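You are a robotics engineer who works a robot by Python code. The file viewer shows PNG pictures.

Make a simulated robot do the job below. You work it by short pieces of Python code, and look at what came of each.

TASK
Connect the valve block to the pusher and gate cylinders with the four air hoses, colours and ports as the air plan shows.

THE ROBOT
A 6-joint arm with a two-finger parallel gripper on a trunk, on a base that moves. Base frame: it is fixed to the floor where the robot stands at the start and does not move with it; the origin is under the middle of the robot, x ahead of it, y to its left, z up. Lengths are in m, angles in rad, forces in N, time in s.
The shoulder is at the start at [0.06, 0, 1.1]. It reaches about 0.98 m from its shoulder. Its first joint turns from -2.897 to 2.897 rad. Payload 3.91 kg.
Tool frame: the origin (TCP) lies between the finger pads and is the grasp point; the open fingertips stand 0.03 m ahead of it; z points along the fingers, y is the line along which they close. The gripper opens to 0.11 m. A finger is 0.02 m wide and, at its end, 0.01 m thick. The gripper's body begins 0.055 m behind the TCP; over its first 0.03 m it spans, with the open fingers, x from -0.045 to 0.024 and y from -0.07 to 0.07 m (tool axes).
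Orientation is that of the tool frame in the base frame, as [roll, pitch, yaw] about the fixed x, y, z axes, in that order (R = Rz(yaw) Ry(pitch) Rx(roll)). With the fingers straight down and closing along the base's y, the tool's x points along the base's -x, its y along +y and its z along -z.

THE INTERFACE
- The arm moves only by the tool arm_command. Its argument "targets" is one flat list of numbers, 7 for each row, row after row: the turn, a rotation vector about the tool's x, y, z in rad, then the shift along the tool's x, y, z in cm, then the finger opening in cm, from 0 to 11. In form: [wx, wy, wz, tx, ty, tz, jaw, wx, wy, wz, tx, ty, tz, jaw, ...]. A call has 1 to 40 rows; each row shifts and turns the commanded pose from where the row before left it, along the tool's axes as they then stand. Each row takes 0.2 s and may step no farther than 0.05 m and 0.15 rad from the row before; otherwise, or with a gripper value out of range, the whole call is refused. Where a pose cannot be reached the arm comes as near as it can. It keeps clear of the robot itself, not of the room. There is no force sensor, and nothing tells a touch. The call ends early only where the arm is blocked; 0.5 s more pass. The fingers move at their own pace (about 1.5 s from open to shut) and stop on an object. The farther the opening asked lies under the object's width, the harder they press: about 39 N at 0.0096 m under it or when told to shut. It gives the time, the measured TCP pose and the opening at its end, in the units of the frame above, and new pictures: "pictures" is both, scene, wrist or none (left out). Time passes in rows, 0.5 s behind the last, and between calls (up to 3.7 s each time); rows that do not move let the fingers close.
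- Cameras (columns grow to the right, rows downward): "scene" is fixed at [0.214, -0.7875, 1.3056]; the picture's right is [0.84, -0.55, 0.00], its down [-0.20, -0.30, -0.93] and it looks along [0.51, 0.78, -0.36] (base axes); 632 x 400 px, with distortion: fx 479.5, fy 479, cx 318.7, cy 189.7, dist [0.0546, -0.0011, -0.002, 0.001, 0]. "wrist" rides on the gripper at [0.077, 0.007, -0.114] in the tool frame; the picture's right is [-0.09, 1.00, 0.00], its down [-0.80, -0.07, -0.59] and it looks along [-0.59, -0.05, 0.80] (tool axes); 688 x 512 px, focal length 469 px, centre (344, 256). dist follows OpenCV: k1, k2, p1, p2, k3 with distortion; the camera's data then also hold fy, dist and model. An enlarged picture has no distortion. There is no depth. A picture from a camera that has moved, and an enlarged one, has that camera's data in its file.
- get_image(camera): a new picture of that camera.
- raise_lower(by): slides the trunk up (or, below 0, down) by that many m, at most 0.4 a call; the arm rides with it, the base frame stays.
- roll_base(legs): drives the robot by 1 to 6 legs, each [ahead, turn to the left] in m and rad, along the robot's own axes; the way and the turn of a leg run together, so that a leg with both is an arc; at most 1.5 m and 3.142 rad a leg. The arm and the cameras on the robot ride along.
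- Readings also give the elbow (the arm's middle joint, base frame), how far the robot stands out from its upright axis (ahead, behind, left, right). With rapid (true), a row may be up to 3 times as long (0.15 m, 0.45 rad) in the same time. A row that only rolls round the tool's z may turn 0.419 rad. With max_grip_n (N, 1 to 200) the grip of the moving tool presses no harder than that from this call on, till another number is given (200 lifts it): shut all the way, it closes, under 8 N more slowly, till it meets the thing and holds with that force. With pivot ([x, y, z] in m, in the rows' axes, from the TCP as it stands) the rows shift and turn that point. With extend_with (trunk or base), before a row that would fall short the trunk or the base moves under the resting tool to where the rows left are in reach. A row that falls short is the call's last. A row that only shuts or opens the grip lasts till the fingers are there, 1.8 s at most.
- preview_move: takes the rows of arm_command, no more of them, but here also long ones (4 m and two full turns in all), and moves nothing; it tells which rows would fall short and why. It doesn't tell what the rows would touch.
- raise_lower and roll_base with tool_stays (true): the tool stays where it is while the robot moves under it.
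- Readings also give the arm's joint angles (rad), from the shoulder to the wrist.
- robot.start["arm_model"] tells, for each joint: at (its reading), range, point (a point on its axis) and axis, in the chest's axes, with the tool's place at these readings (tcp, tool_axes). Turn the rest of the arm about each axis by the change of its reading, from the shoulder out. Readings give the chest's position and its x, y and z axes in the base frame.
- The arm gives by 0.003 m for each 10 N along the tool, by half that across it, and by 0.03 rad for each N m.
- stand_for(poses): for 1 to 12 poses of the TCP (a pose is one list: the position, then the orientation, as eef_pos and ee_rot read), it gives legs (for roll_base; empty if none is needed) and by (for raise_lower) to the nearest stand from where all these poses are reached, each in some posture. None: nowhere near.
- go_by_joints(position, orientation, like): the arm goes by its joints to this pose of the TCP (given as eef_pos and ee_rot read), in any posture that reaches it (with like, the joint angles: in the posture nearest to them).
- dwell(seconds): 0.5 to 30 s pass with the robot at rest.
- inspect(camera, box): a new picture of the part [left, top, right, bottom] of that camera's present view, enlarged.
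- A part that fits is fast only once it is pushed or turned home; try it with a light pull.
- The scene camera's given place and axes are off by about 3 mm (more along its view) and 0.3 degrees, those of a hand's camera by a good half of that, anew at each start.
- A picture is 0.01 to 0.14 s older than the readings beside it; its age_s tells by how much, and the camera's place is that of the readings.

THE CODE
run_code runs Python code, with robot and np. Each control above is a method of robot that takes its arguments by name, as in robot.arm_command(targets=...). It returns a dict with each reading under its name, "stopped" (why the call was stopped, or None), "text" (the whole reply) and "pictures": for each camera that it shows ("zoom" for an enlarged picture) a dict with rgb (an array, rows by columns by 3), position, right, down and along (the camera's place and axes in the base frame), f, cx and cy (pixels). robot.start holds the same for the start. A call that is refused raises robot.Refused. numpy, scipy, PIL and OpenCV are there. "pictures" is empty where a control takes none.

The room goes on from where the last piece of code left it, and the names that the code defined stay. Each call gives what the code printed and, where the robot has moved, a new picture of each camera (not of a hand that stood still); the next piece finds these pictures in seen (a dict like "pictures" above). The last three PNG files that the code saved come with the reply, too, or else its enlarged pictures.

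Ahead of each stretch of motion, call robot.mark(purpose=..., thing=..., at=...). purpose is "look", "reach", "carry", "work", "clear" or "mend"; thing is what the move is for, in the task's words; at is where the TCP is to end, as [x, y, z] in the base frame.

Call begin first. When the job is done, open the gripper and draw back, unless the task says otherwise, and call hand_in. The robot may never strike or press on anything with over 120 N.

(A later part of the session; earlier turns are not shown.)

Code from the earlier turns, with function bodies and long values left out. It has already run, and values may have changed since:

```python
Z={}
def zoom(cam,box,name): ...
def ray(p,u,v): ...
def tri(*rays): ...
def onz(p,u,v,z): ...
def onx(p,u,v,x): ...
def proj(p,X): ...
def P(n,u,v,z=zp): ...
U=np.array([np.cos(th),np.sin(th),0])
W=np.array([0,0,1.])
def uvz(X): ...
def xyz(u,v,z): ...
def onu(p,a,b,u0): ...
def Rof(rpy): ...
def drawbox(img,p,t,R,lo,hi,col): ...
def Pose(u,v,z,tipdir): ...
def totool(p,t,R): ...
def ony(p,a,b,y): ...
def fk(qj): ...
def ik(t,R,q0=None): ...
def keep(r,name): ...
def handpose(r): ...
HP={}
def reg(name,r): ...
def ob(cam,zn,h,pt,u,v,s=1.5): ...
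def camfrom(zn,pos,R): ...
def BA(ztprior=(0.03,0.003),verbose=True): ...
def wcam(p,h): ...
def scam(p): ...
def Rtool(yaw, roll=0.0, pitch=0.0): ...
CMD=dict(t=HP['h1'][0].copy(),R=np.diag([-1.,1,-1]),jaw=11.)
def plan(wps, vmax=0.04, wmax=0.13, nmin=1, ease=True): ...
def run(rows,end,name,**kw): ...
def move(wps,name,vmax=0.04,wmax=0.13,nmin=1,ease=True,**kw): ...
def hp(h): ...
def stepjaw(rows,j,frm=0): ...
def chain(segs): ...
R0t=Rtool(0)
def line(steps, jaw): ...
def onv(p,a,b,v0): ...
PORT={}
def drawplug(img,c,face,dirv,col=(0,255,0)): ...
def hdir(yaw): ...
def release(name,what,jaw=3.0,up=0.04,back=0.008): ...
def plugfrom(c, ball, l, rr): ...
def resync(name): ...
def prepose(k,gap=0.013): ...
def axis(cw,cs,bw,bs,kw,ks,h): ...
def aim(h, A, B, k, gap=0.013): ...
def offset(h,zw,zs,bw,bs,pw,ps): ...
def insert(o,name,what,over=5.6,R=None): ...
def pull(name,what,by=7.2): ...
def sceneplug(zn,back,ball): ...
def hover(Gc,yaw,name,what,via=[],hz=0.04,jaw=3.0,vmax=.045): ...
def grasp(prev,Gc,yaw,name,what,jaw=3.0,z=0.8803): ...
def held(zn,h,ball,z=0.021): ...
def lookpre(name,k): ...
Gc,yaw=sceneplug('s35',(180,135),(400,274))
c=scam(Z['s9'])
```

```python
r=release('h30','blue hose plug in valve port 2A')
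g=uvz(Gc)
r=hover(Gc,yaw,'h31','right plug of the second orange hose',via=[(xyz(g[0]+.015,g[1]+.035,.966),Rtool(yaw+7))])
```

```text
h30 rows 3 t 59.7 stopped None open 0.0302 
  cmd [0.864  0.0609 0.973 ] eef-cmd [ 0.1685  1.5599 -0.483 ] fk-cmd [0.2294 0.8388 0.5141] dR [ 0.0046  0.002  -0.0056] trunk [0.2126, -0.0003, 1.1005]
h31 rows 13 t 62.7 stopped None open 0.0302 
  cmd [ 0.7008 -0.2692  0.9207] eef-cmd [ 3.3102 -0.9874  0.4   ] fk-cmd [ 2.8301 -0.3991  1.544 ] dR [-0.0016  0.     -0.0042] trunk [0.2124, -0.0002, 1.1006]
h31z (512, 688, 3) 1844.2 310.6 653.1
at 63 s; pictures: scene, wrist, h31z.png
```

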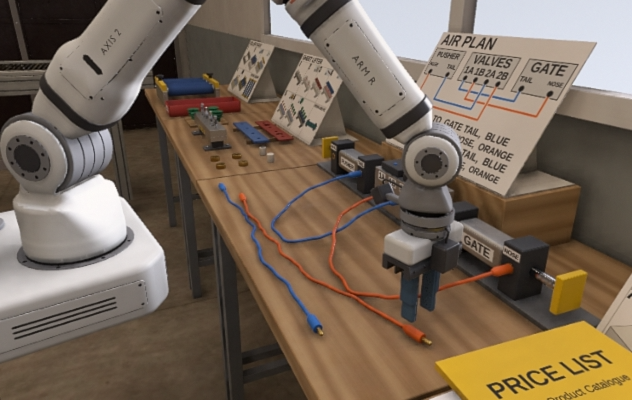

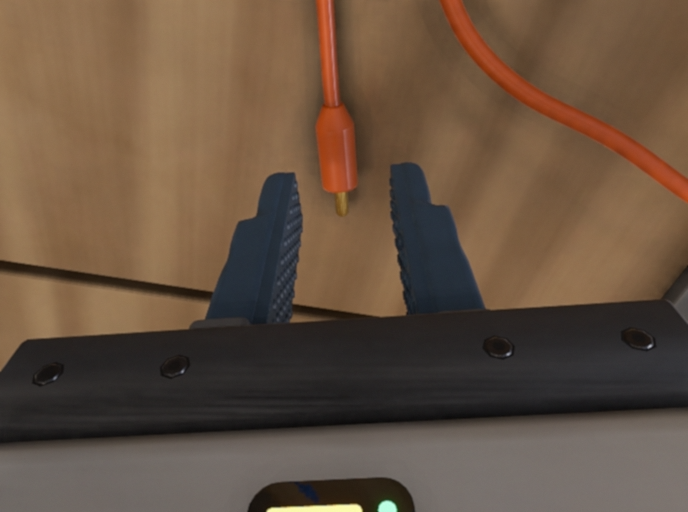

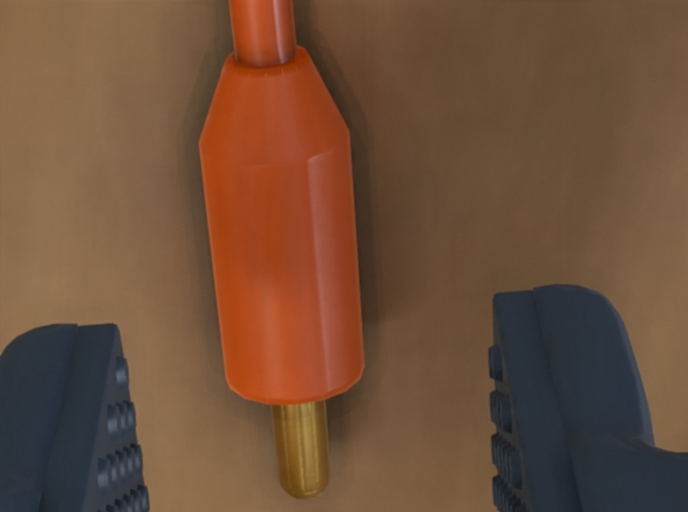

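```python
Gc,yaw=plugfrom(wcam(Z['h31z'],hp('h31')),(304,472),(199,145),(349,131))
r=grasp('h31',Gc,yaw,'h32','right plug of the second orange hose')
```

```text
ball [ 0.7085 -0.2962  0.8594] shoulder [ 0.6979 -0.2592  0.8594] len 0.0384 dia 0.0149 yaw -74.0 grasp [ 0.7007 -0.269   0.8594]
h32 rows 6 t 64.8 stopped None open 0.0132 
  cmd [ 0.7007 -0.269   0.8803] eef-cmd [-1.3584  1.0571 -0.2   ] fk-cmd [-1.5642  0.7875  0.6553] dR [-0.0016  0.     -0.0002] trunk [0.2123, -0.0003, 1.1005]
h32z (512, 688, 3) 1691.4 340.4 400.2
at 65 s; pictures: scene, wrist, h32z.png
```

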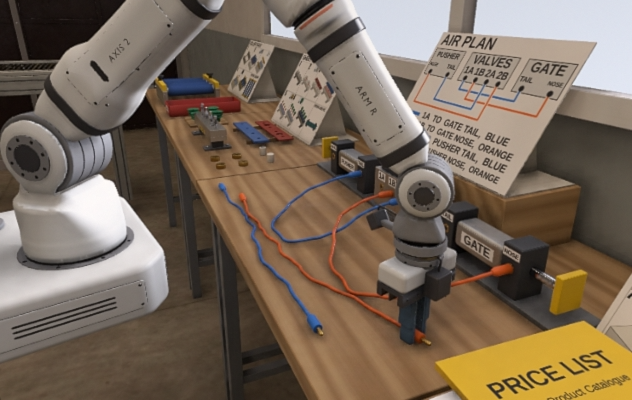

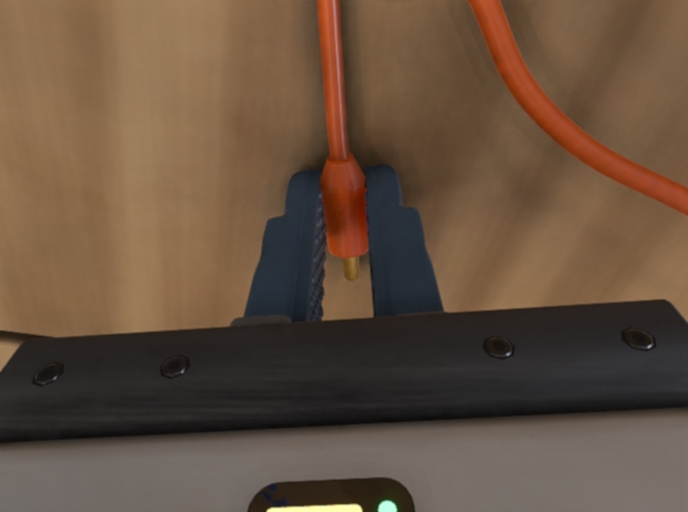

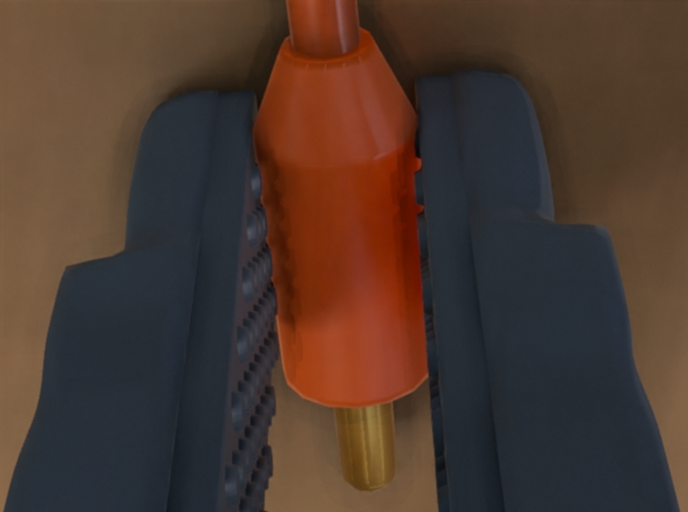

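```python
a=held('h32z',hp('h32'),(368,463))
pre=PORT['2B']-U*0.013-R0t@a
wps=[(xyz(.712,-.262,.945),Rtool(-69)),(xyz(.79,-.175,.985),Rtool(-42)),(xyz(.826,-.045,.955),Rtool(-11)),(xyz(.834,.009,pre[2]+.002),Rtool(-1)),(pre,R0t)]
rows,end=chain([(wps,0.,dict(vmax=.033))])
robot.mark(purpose='carry',thing='orange hose plug to valve port 2B',at=[float(x) for x in pre])
r=run(rows,end,'h33');lookpre('h33','2B')
```

```text
ball in tool [-0.0295  0.0001  0.021 ]
h33 rows 15 t 68.4 stopped None open 0.0132 
  cmd [0.846  0.0154 0.9328] eef-cmd [-2.9876  1.8581 -0.2   ] fk-cmd [-2.8939  1.86    0.5907] dR [ 0.0016  0.005  -0.0036] trunk [0.2124, -0.0003, 1.1006]
h33a (512, 688, 3) 2806.5 311.1 127.4
h33b (512, 688, 3) 1691.4 340.4 400.2
h33c (396, 632, 3) 6758.6 -855.4 -88.6
at 68 s; pictures: scene, wrist, h33a.png, h33b.png, h33c.png
```

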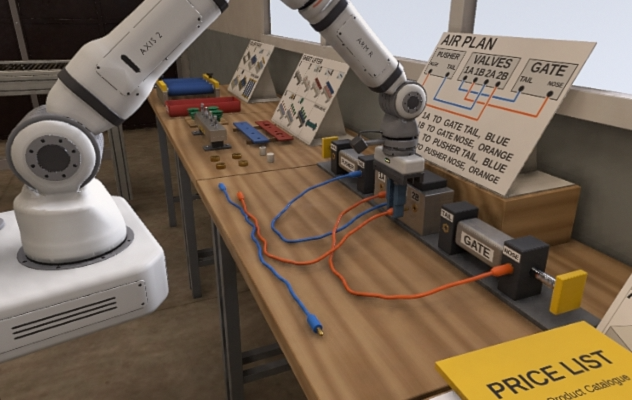

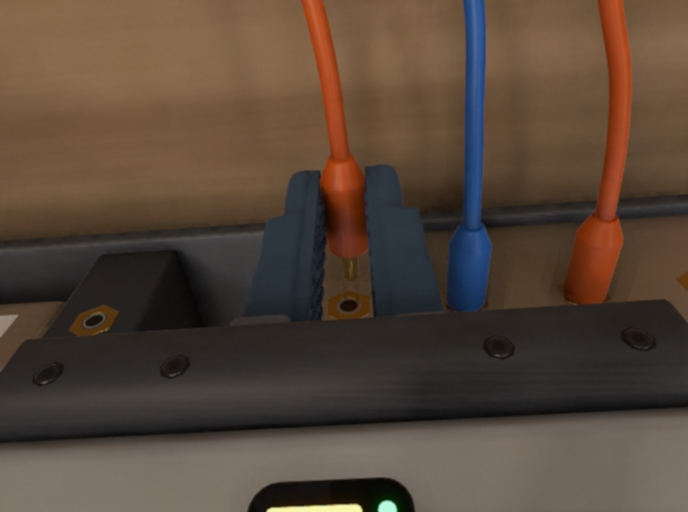

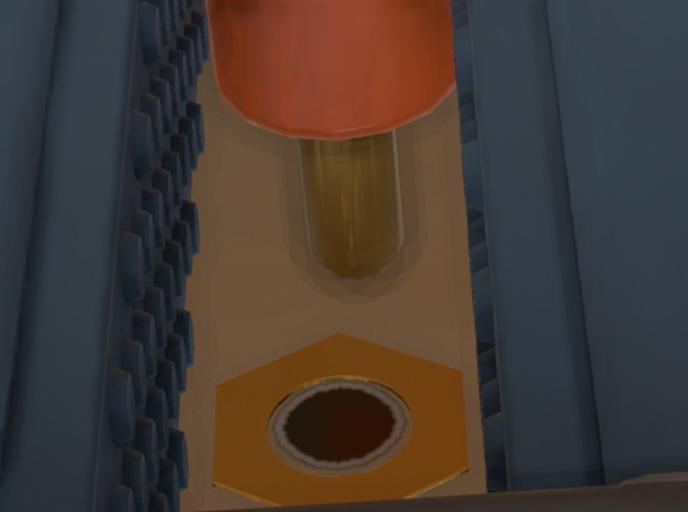

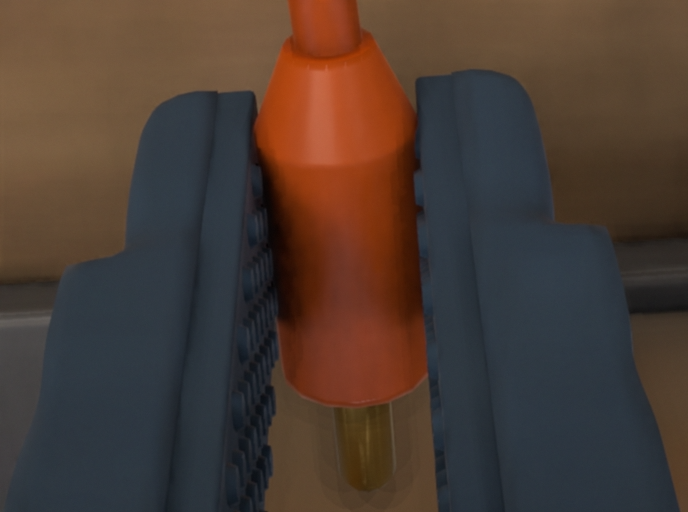

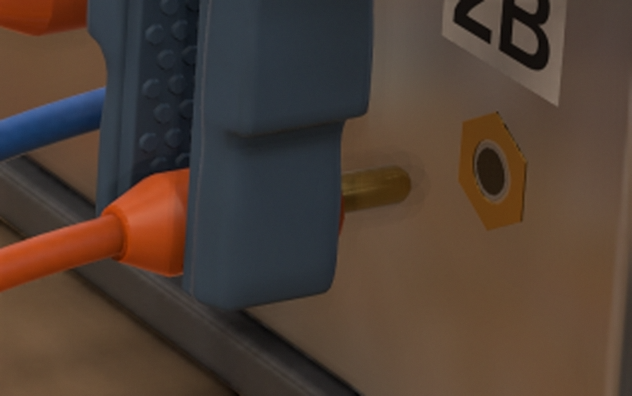

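```python
h=hp('h33');A,B=axis(wcam(Z['h33b'],h),scam(Z['h33c']),(367,463),(392,186),(326,47),(115,233),h)
o=offset(h,'h33a','h33c',(355,232),(392,186),(339,426),(491,170))
if abs(o[1])<2.6 and abs(o[2])<2 and 9<o[0]<18: r=insert(o,'h34','push orange hose plug into valve port 2B')
```

```text
ball [0.8725 0.0173 0.9116] 0.0 back [0.8259 0.0172 0.9123] 0.14 len 0.0466 pitch -0.8 yaw 0.2
  tool [-0.0296 -0.      0.0211] [ 0.0171 -0.      0.0207]
ball [0.8725 0.0173 0.9116] 0.02 port [0.888  0.0151 0.9124] 0.07 port-ball mm [15.4758 -2.182   0.7453]
h34 rows 7 t 70.0 stopped None open 0.0132 
  cmd [0.8801 0.0133 0.9335] eef-cmd [-8.7932  3.2827 -0.1453] fk-cmd [-8.0303  2.4142  0.0124] dR [ 0.0026  0.016  -0.0026] trunk [0.2113, 0.0011, 1.1006]
[1.0, -0.0002, 0.0012]
h34z (512, 688, 3) 2806.5 311.1 306.9
at 70 s; pictures: scene, wrist, h34z.png
```

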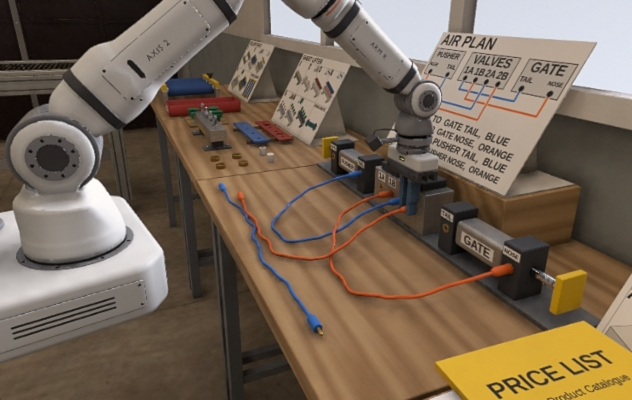

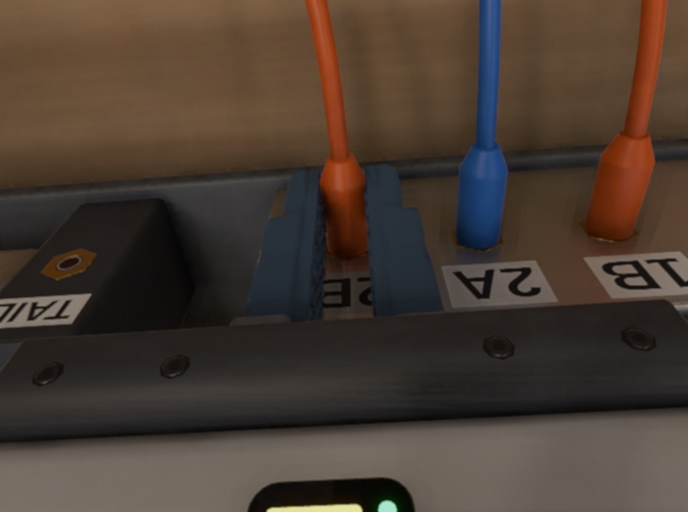

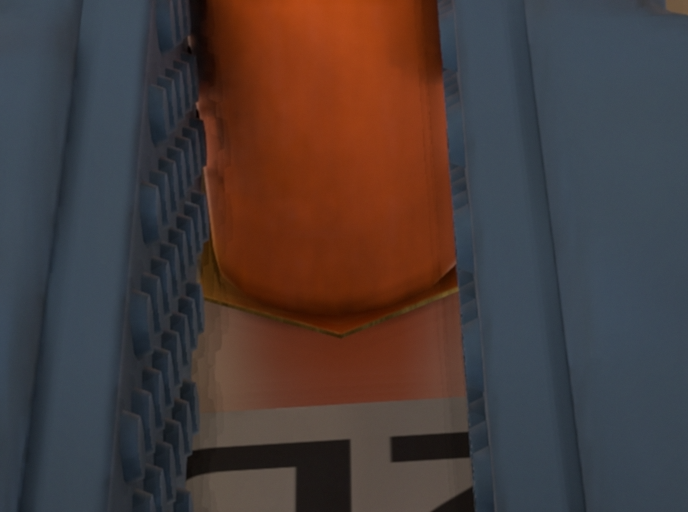

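```python
r=pull('h35','light pull on the plug in valve port 2B',by=7.8)
zoom('scene',[205,175,275,220],'s37')
zoom('scene',[215,180,375,300],'s38')
```

```text
h35 rows 2 t 70.6 stopped None open 0.0132 
  cmd [0.8723 0.0133 0.9335] eef-cmd [-1.306   3.3285 -0.4453] fk-cmd [-0.1738  2.2082 -0.4642] dR [ 0.0036  0.002  -0.0036] trunk [0.2125, 0.0003, 1.0991]
[1.0, -0.0002, -0.0005]
h35z (512, 688, 3) 2806.5 311.1 306.9
s37 (396, 632, 3) 4213.0 1006.2 128.9
s38 (396, 632, 3) 1582.1 393.9 31.8
at 71 s; pictures: scene, wrist, h35z.png, s37.png, s38.png
```

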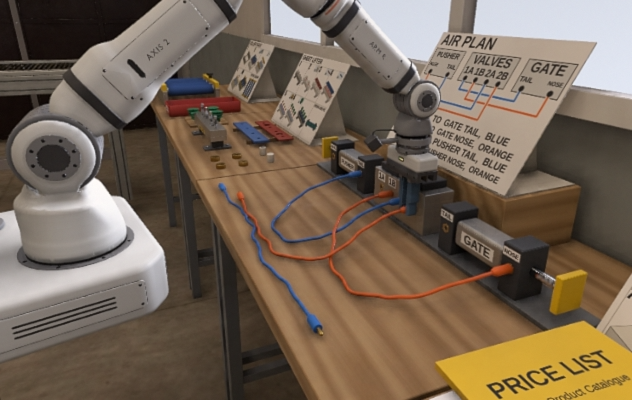

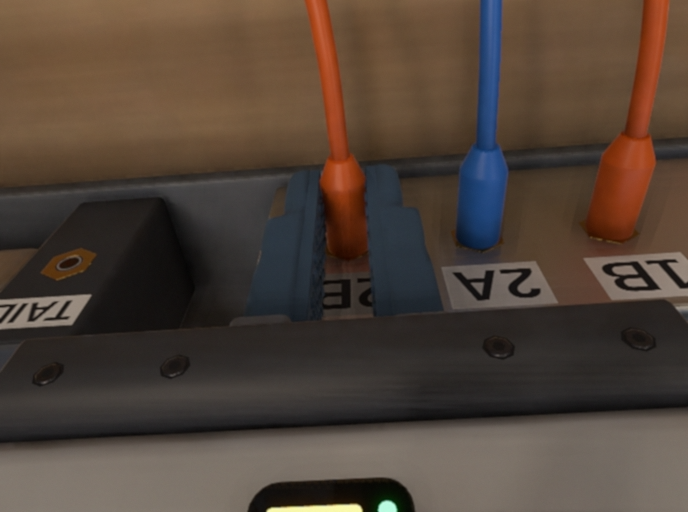

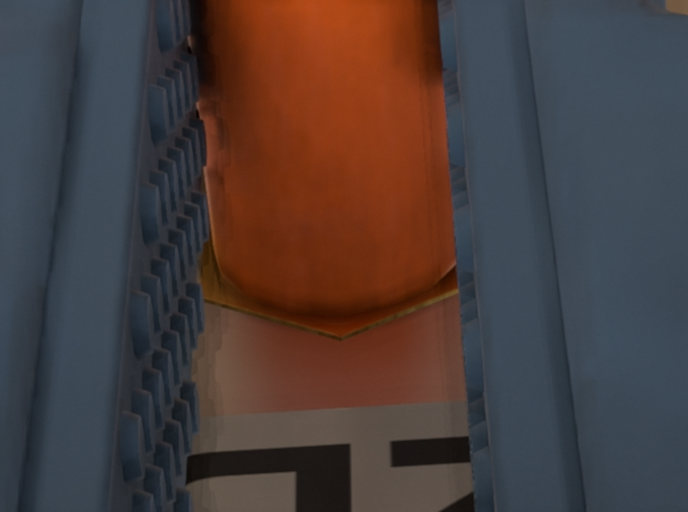

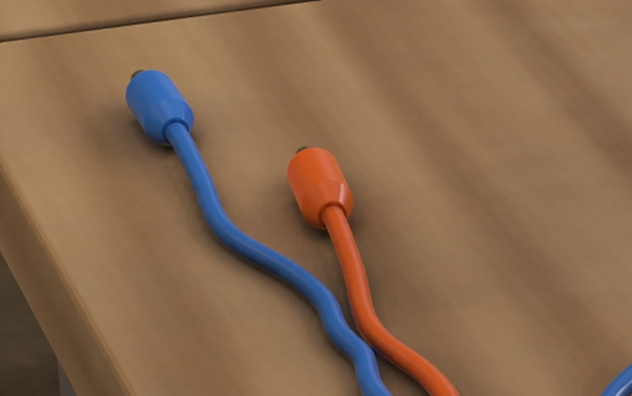

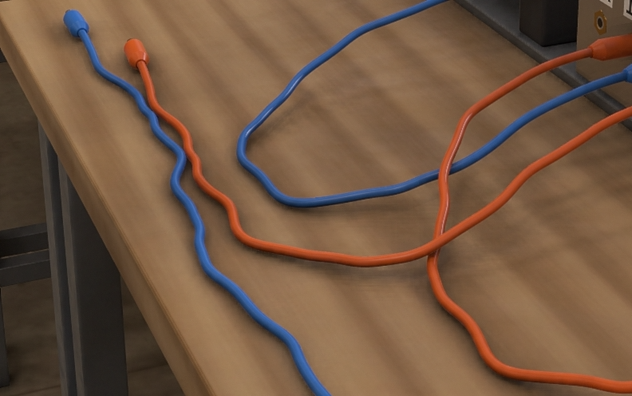

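```python
Gc,yaw=sceneplug('s37',(333,216),(303,155))
c=scam(Z['s37']);side=Rtool(yaw)[:,1]
for a in[(195,170),(215,222),(250,250),(300,282),(330,315)]:
    X=onz(c,*a,0.855);print(uvz(X),'along',(X-Gc)@hdir(yaw),'side',(X-Gc)@side)
r=release('h36','orange hose plug in valve port 2B',jaw=2.6)
CMD['t']=CMD['t']+xyz(-.002,.002,0)
g=uvz(Gc)
r=hover(Gc,yaw,'h37','left plug of the second orange hose',via=[(xyz(g[0]+.03,g[1]-.035,.966),Rtool(yaw-8))],jaw=2.6)
```

```text
back [0.6041 0.3272 0.8594] ball [0.6081 0.3761 0.8594] len 0.0491 yaw 85.3 grasp [0.6057 0.3467 0.8594]
[0.5791 0.3878 0.855 ] along 0.038754270738641225 side 0.02990831270348399
[0.5751 0.3464 0.855 ] along -0.0027909474082513596 side 0.030427894445676524
[0.5792 0.3225 0.855 ] along -0.02622396350481834 side 0.024368650345724115
[0.5863 0.2952 0.855 ] along -0.05294659827752042 side 0.015114175530956932
[0.588  0.2702 0.855 ] along -0.07771809500184325 side 0.011341161538524271
h36 rows 3 t 72.1 stopped None open 0.0264 
  cmd [0.8643 0.0133 0.9735] eef-cmd [-2.3812  1.8147 -1.0453] fk-cmd [-3.2753  2.0612 -1.7809] dR [ 0.0016  0.002  -0.0036] trunk [0.2123, 0.0002, 1.0991]
h37 rows 15 t 75.6 stopped None open 0.0264 
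  cmd [0.6057 0.3467 0.9207] eef-cmd [-2.5896  1.7031 -2.6   ] fk-cmd [-4.2748  0.8586 -3.691 ] dR [ 0.0016  0.008  -0.0043] trunk [0.2121, 0.0003, 1.0992]
h37z (512, 688, 3) 1844.2 310.6 653.1
at 76 s; pictures: scene, wrist, h37z.png
```

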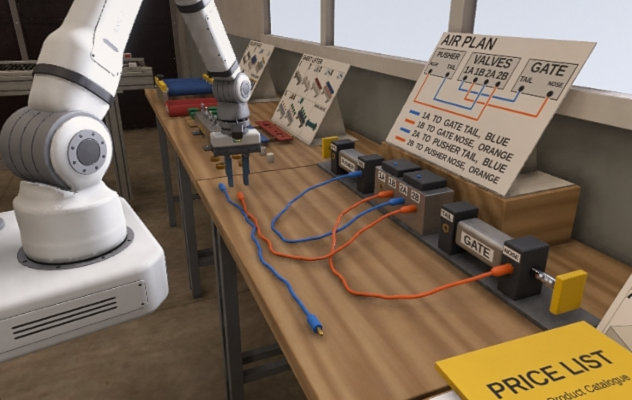

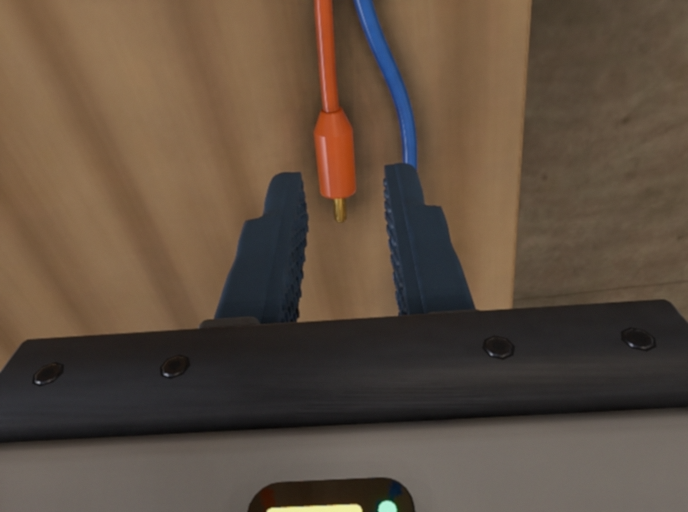

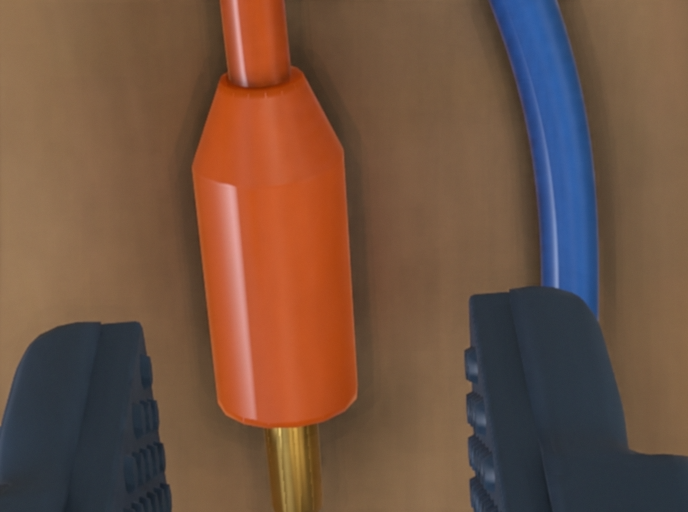

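```python
Gc,yaw=plugfrom(wcam(Z['h37z'],hp('h37')),(297,500),(192,166),(344,151))
def grasp(prev,Gc,yaw,name,what,jaw=3.0,z=0.8801):
    resync(prev);G=np.array([Gc[0],Gc[1],z])
    rows,end=chain([([(G,Rtool(yaw))],jaw,dict(nmin=5))])
    robot.mark(purpose='reach',thing=what,at=[float(x) for x in G])
    r=run(rows,end,name+'d');dz=HP[name+'d'][0][2]-0.8803
    segs=[([(CMD['t']-W*dz,CMD['R'])],jaw,dict(nmin=1))] if dz>0.001 else []
    rows,end=chain(segs+[(None,0.,{})])
    r=run(rows,end,name);zoom('wrist',[250,145,440,287],name+'z');return r
r=grasp('h37',Gc,yaw,'h38','left plug of the second orange hose',jaw=2.6)
```

```text
ball [0.6088 0.3748 0.8594] shoulder [0.6051 0.336  0.8594] len 0.039 dia 0.0149 yaw 84.6 grasp [0.6061 0.3464 0.8594]
h38d rows 5 t 76.8 stopped None open 0.0264 
  cmd [0.6061 0.3464 0.8801] eef-cmd [ 0.6756 -2.245   1.3   ] fk-cmd [ 0.1734 -2.4002  0.8891] dR [ 0.0016  0.005  -0.0069] trunk [0.2122, 0.0004, 1.0992]
h38 rows 1 t 77.6 stopped None open 0.0133 
  cmd [0.6061 0.3464 0.8801] eef-cmd [ 0.5488 -2.6739  1.1   ] fk-cmd [-0.5261 -3.0469  0.4779] dR [ 0.0016  0.005  -0.0069] trunk [0.2121, 0.0003, 1.0991]
h38z (512, 688, 3) 1691.4 340.4 400.2
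at 78 s; pictures: scene, wrist, h38z.png
```

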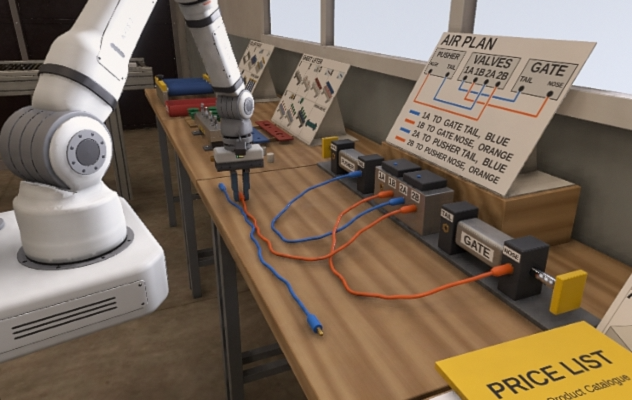

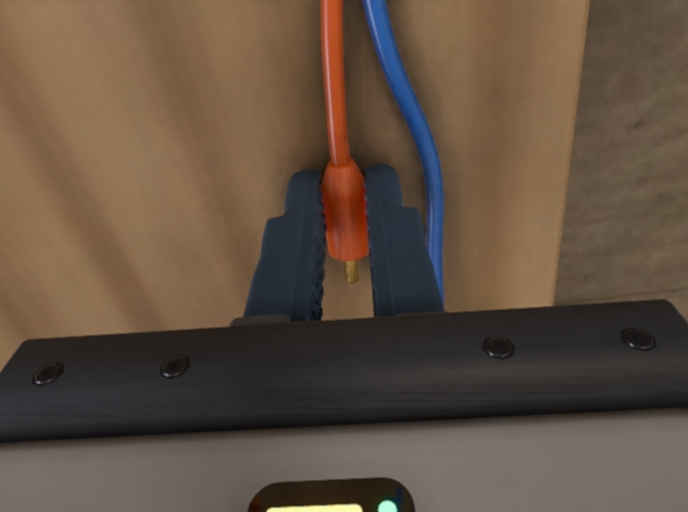

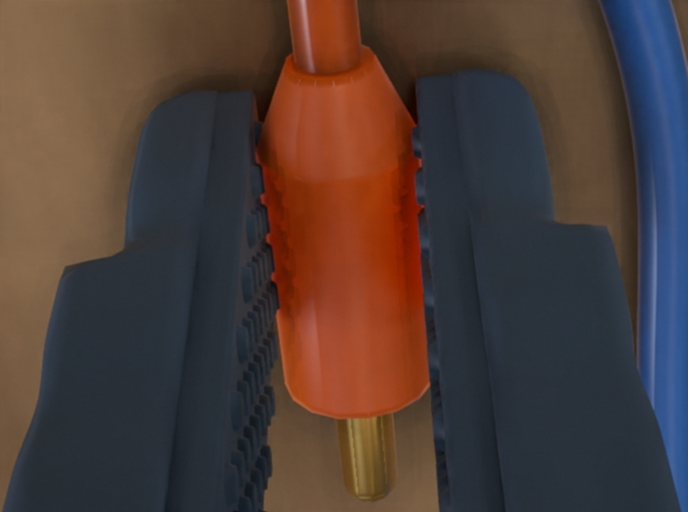

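```python
a=held('h38z',hp('h38'),(370,473),z=0.0215)
CMD['t']=CMD['t']+xyz(0,-.0015,0.0008)
pre=PORT['PN']-U*0.013-R0t@a
wps=[(xyz(.618,.35,.935),Rtool(77)),(xyz(.70,.375,1.0),Rtool(45)),(xyz(.80,.407,.968),Rtool(10)),(xyz(.83,.413,pre[2]+.003),Rtool(1)),(pre,R0t)]
rows,end=chain([(wps,0.,dict(vmax=.033))])
print(robot.preview_move(targets=[float(x) for x in rows.ravel()])['text'])
robot.mark(purpose='carry',thing='orange hose plug to pusher nose port',at=[float(x) for x in pre])
r=run(rows,end,'h39');lookpre('h39','PN')
```

```text
ball in tool [-0.0312  0.0001  0.0215]
every row is in reach
h39 rows 15 t 81.1 stopped None open 0.0133 
  cmd [0.8443 0.4129 0.9333] eef-cmd [ 1.5312 -1.4712  1.1   ] fk-cmd [ 1.059  -0.9755  0.2524] dR [ 0.0026  0.001  -0.0076] trunk [0.2121, 0.0002, 1.0992]
h39a (512, 688, 3) 2806.5 311.1 127.4
h39b (512, 688, 3) 1691.4 340.4 400.2
h39c (396, 632, 3) 7216.5 251.4 690.0
at 81 s; pictures: scene, wrist, h39a.png, h39b.png, h39c.png
```

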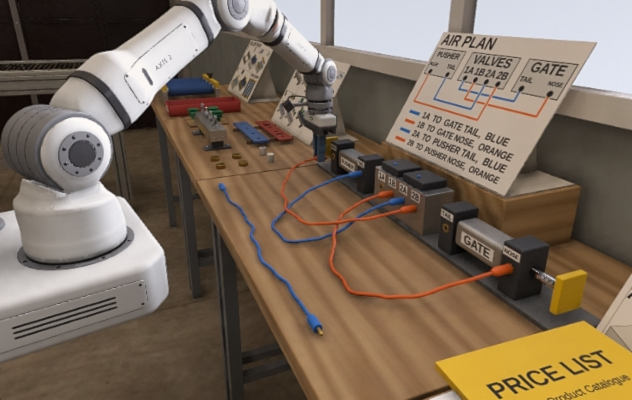

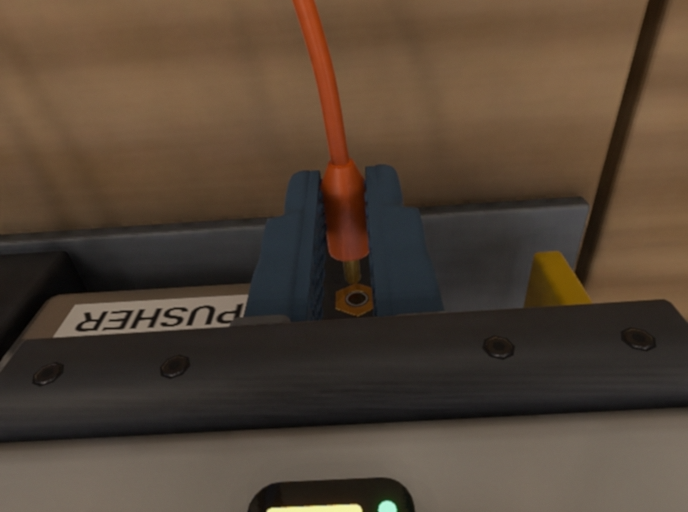

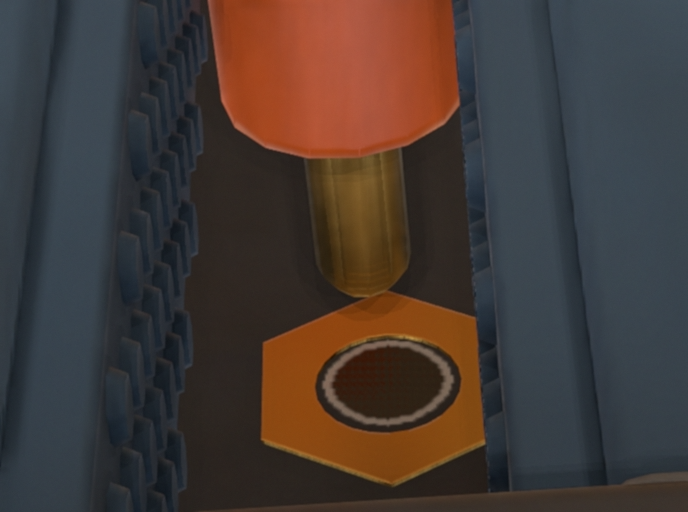

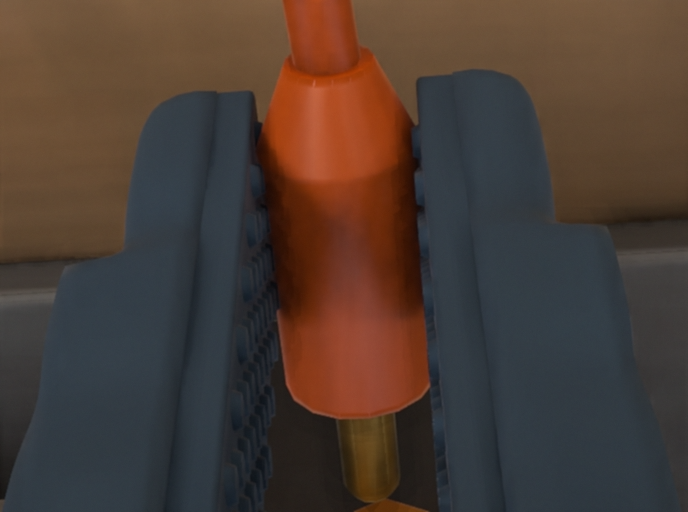

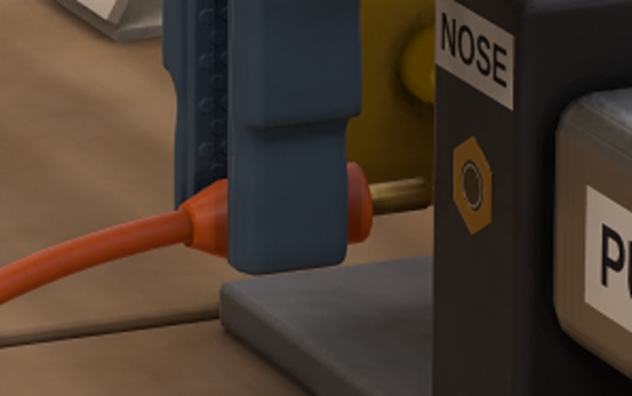

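```python
h=hp('h39');A,B=axis(wcam(Z['h39b'],h),scam(Z['h39c']),(371,474),(418,193),(327,66),(188,227),h)
o=offset(h,'h39a','h39c',(363,250),(418,193),(388,384),(472,186))
if abs(o[1])<2.6 and abs(o[2])<2 and 9<o[0]<18: r=insert(o,'h40','push orange hose plug into pusher nose port')
```

```text
ball [0.8773 0.412  0.9122] 0.02 back [0.8312 0.4112 0.9116] 0.09 len 0.0461 pitch 0.8 yaw 1.0
  tool [-0.0317  0.0002  0.0218] [ 0.0144 -0.0002  0.0225]
ball [0.8773 0.412  0.9122] 0.01 port [0.8887 0.4129 0.912 ] 0.05 port-ball mm [11.3972  0.8837 -0.2164]
h40 rows 7 t 82.7 stopped None open 0.0133 
  cmd [0.8743 0.4137 0.9331] eef-cmd [-4.9091 -0.5995  0.6164] fk-cmd [-3.3124 -0.9716  0.4436] dR [ 0.0036  0.011  -0.0026] trunk [0.212, -0.0002, 1.1]
[1.0, -0.0002, 0.0012]
h40z (512, 688, 3) 2806.5 311.1 306.9
at 83 s; pictures: scene, wrist, h40z.png
```

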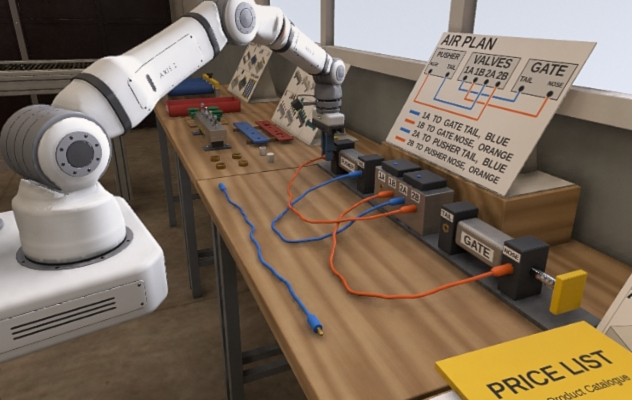

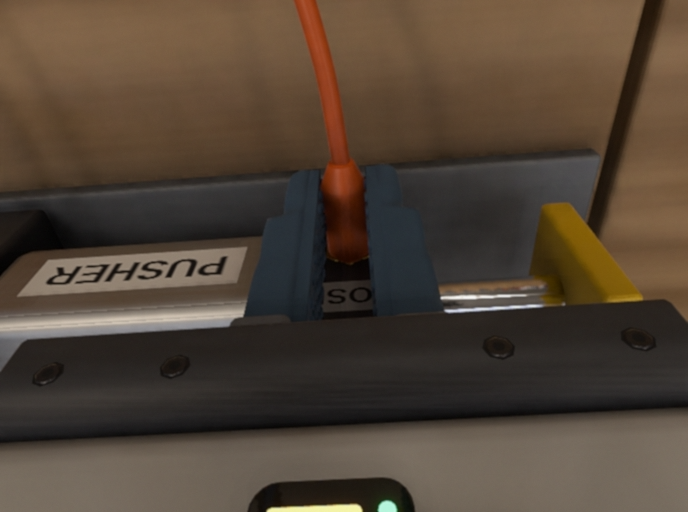

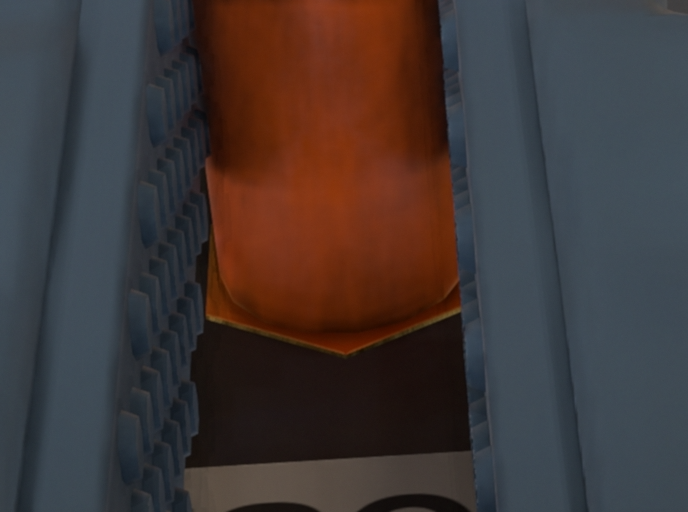

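```python
r=pull('h41','light pull on the plug in pusher nose port',by=7.8)
zoom('scene',[195,168,255,208],'s39')
zoom('scene',[255,150,425,270],'s40')
```

```text
h41 rows 2 t 83.4 stopped None open 0.0133 
  cmd [0.8665 0.4137 0.9331] eef-cmd [ 2.4971 -0.6696  0.2164] fk-cmd [ 3.3525 -0.4079 -0.9127] dR [ 0.0006 -0.003  -0.0016] trunk [0.2126, 0.0007, 1.0987]
[1.0, -0.0002, -0.0007]
h41z (512, 688, 3) 2806.5 311.1 306.9
s39 (396, 632, 3) 4739.6 1240.0 214.6
s40 (396, 632, 3) 1581.0 246.1 130.8
at 83 s; pictures: scene, wrist, h41z.png, s39.png, s40.png
```

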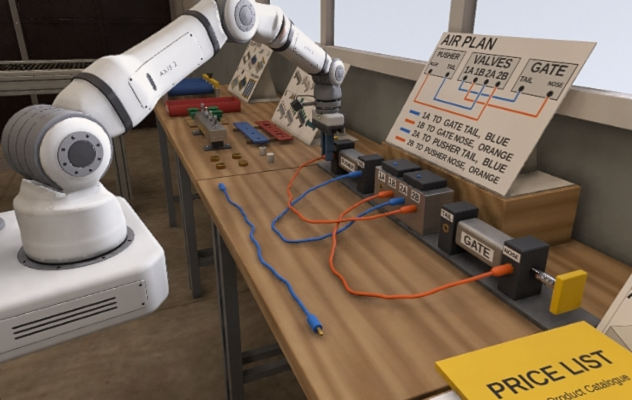

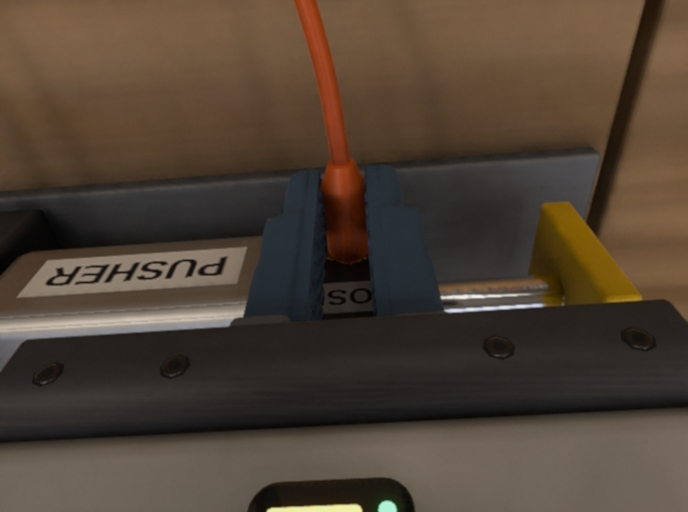

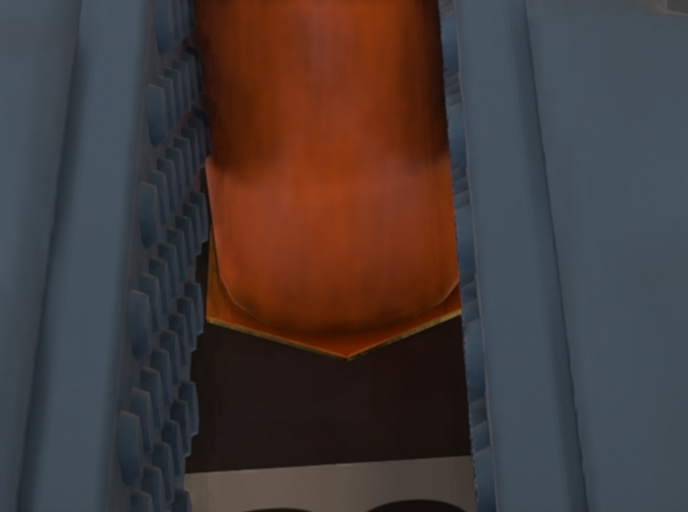

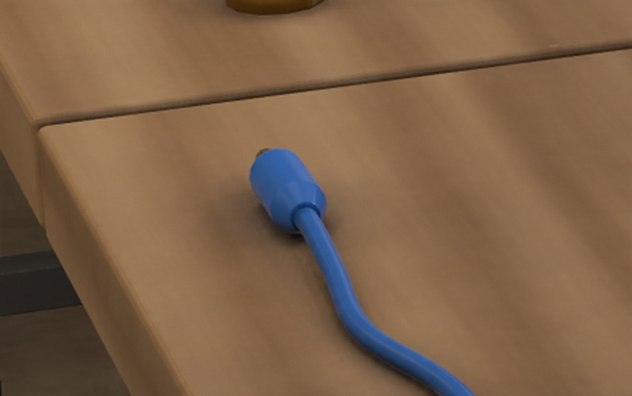

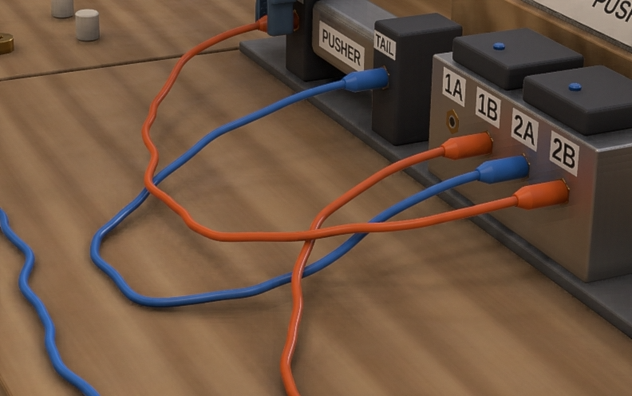

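```python
Gc,yaw=sceneplug('s39',(306,219),(264,158))
r=release('h42','orange hose plug in pusher nose port')
g=uvz(Gc)
r=hover(Gc,yaw,'h43','left plug of the last blue hose',via=[(xyz(g[0]+.04,g[1],.962),Rtool(yaw-14))])
```

```text
back [0.5784 0.4081 0.8594] ball [0.5784 0.4577 0.8594] len 0.0496 yaw 90.1 grasp [0.5784 0.4279 0.8594]
h42 rows 3 t 84.9 stopped None open 0.0303 
  cmd [0.8585 0.4137 0.9731] eef-cmd [ 0.3998 -0.4354 -0.2836] fk-cmd [-0.6383  0.7936 -0.5145] dR [ 0.0026 -0.005  -0.0016] trunk [0.2123, 0.001, 1.0987]
h43 rows 15 t 88.4 stopped None open 0.0303 
  cmd [0.5784 0.4279 0.9207] eef-cmd [ 0.8501 -1.5692  1.4   ] fk-cmd [ 0.089  -0.8634  0.6802] dR [ 0.0026  0.005  -0.0042] trunk [0.2121, 0.0009, 1.0988]
h43z (512, 688, 3) 1844.2 310.6 653.1
at 88 s; pictures: scene, wrist, h43z.png
```

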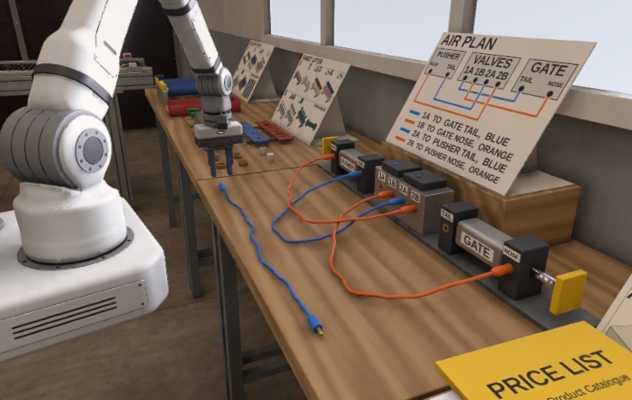

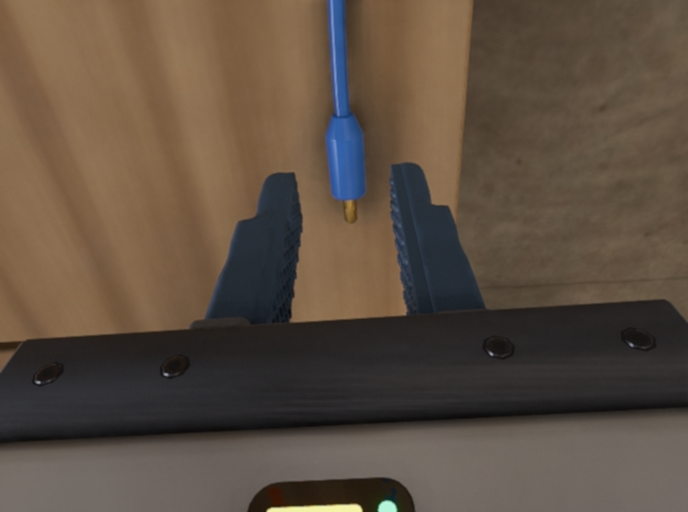

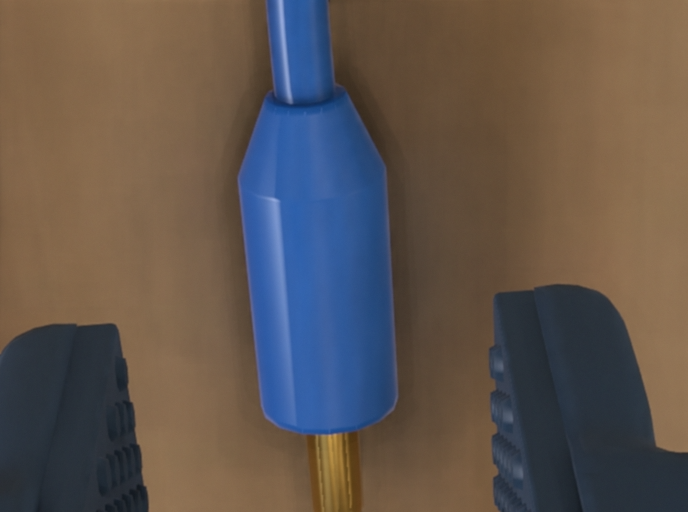

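```python
Gc,yaw=plugfrom(wcam(Z['h43z'],hp('h43')),(338,501),(238,179),(386,167))
r=grasp('h43',Gc,yaw,'h44','left plug of the last blue hose')
```

```text
ball [0.5787 0.4569 0.8594] shoulder [0.5786 0.4183 0.8594] len 0.0386 dia 0.0149 yaw 89.9 grasp [0.5786 0.4286 0.8594]
h44d rows 5 t 89.7 stopped None open 0.0303 
  cmd [0.5786 0.4286 0.8801] eef-cmd [ 0.9302 -1.1859 -0.3   ] fk-cmd [ 0.9679 -0.7529  0.133 ] dR [ 0.0006  0.005  -0.007 ] trunk [0.2131, -0.0008, 1.1001]
h44 rows 1 t 90.5 stopped None open 0.0132 
  cmd [0.5786 0.4286 0.8801] eef-cmd [ 1.0287 -1.1684 -0.3   ] fk-cmd [ 0.8949 -0.7882  0.1442] dR [ 0.0006  0.003  -0.007 ] trunk [0.213, -0.0008, 1.1001]
h44z (512, 688, 3) 1691.4 340.4 400.2
at 91 s; pictures: scene, wrist, h44z.png
```

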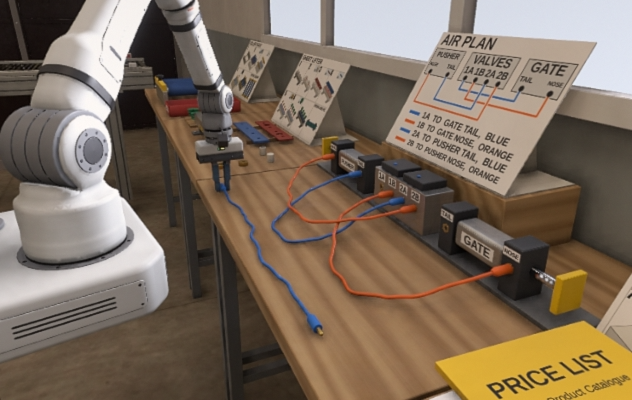

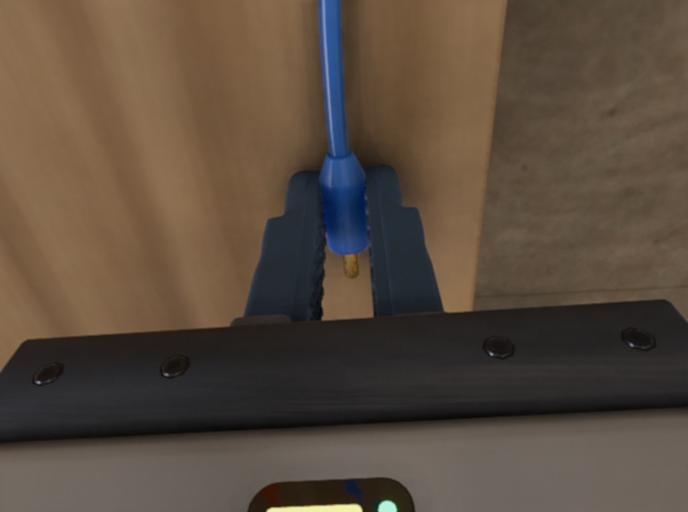

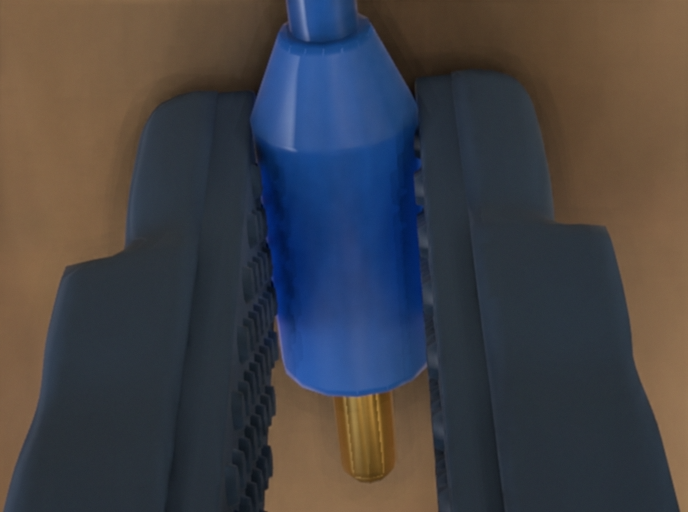

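```python
a=held('h44z',hp('h44'),(368,454),z=0.0207)
CMD['t']=CMD['t']+xyz(0.0005,-.001,0)
pre=PORT['1A']-U*0.013-R0t@a
wps=[(xyz(.60,.425,.945),Rtool(82)),(xyz(.725,.36,1.005),Rtool(52)),(xyz(.81,.225,.99),Rtool(17)),(xyz(.83,.156,pre[2]+.012),Rtool(2)),(pre,R0t)]
rows,end=chain([(wps,0.,dict(vmax=.035))])
robot.mark(purpose='carry',thing='blue hose plug to valve port 1A',at=[float(x) for x in pre])
r=run(rows,end,'h45');lookpre('h45','1A')
```

```text
ball in tool [-0.0281  0.0002  0.0207]
h45 rows 17 t 94.4 stopped None open 0.0132 
  cmd [0.8474 0.1503 0.9325] eef-cmd [ 1.8817  2.8637 -0.7   ] fk-cmd [ 2.4623  1.6294 -0.0933] dR [ 0.0016 -0.     -0.0086] trunk [0.2132, -0.0006, 1.1001]
h45a (512, 688, 3) 2806.5 311.1 127.4
h45b (512, 688, 3) 1691.4 340.4 400.2
h45c (396, 632, 3) 7216.5 -439.9 216.3
at 94 s; pictures: scene, wrist, h45a.png, h45b.png, h45c.png
```

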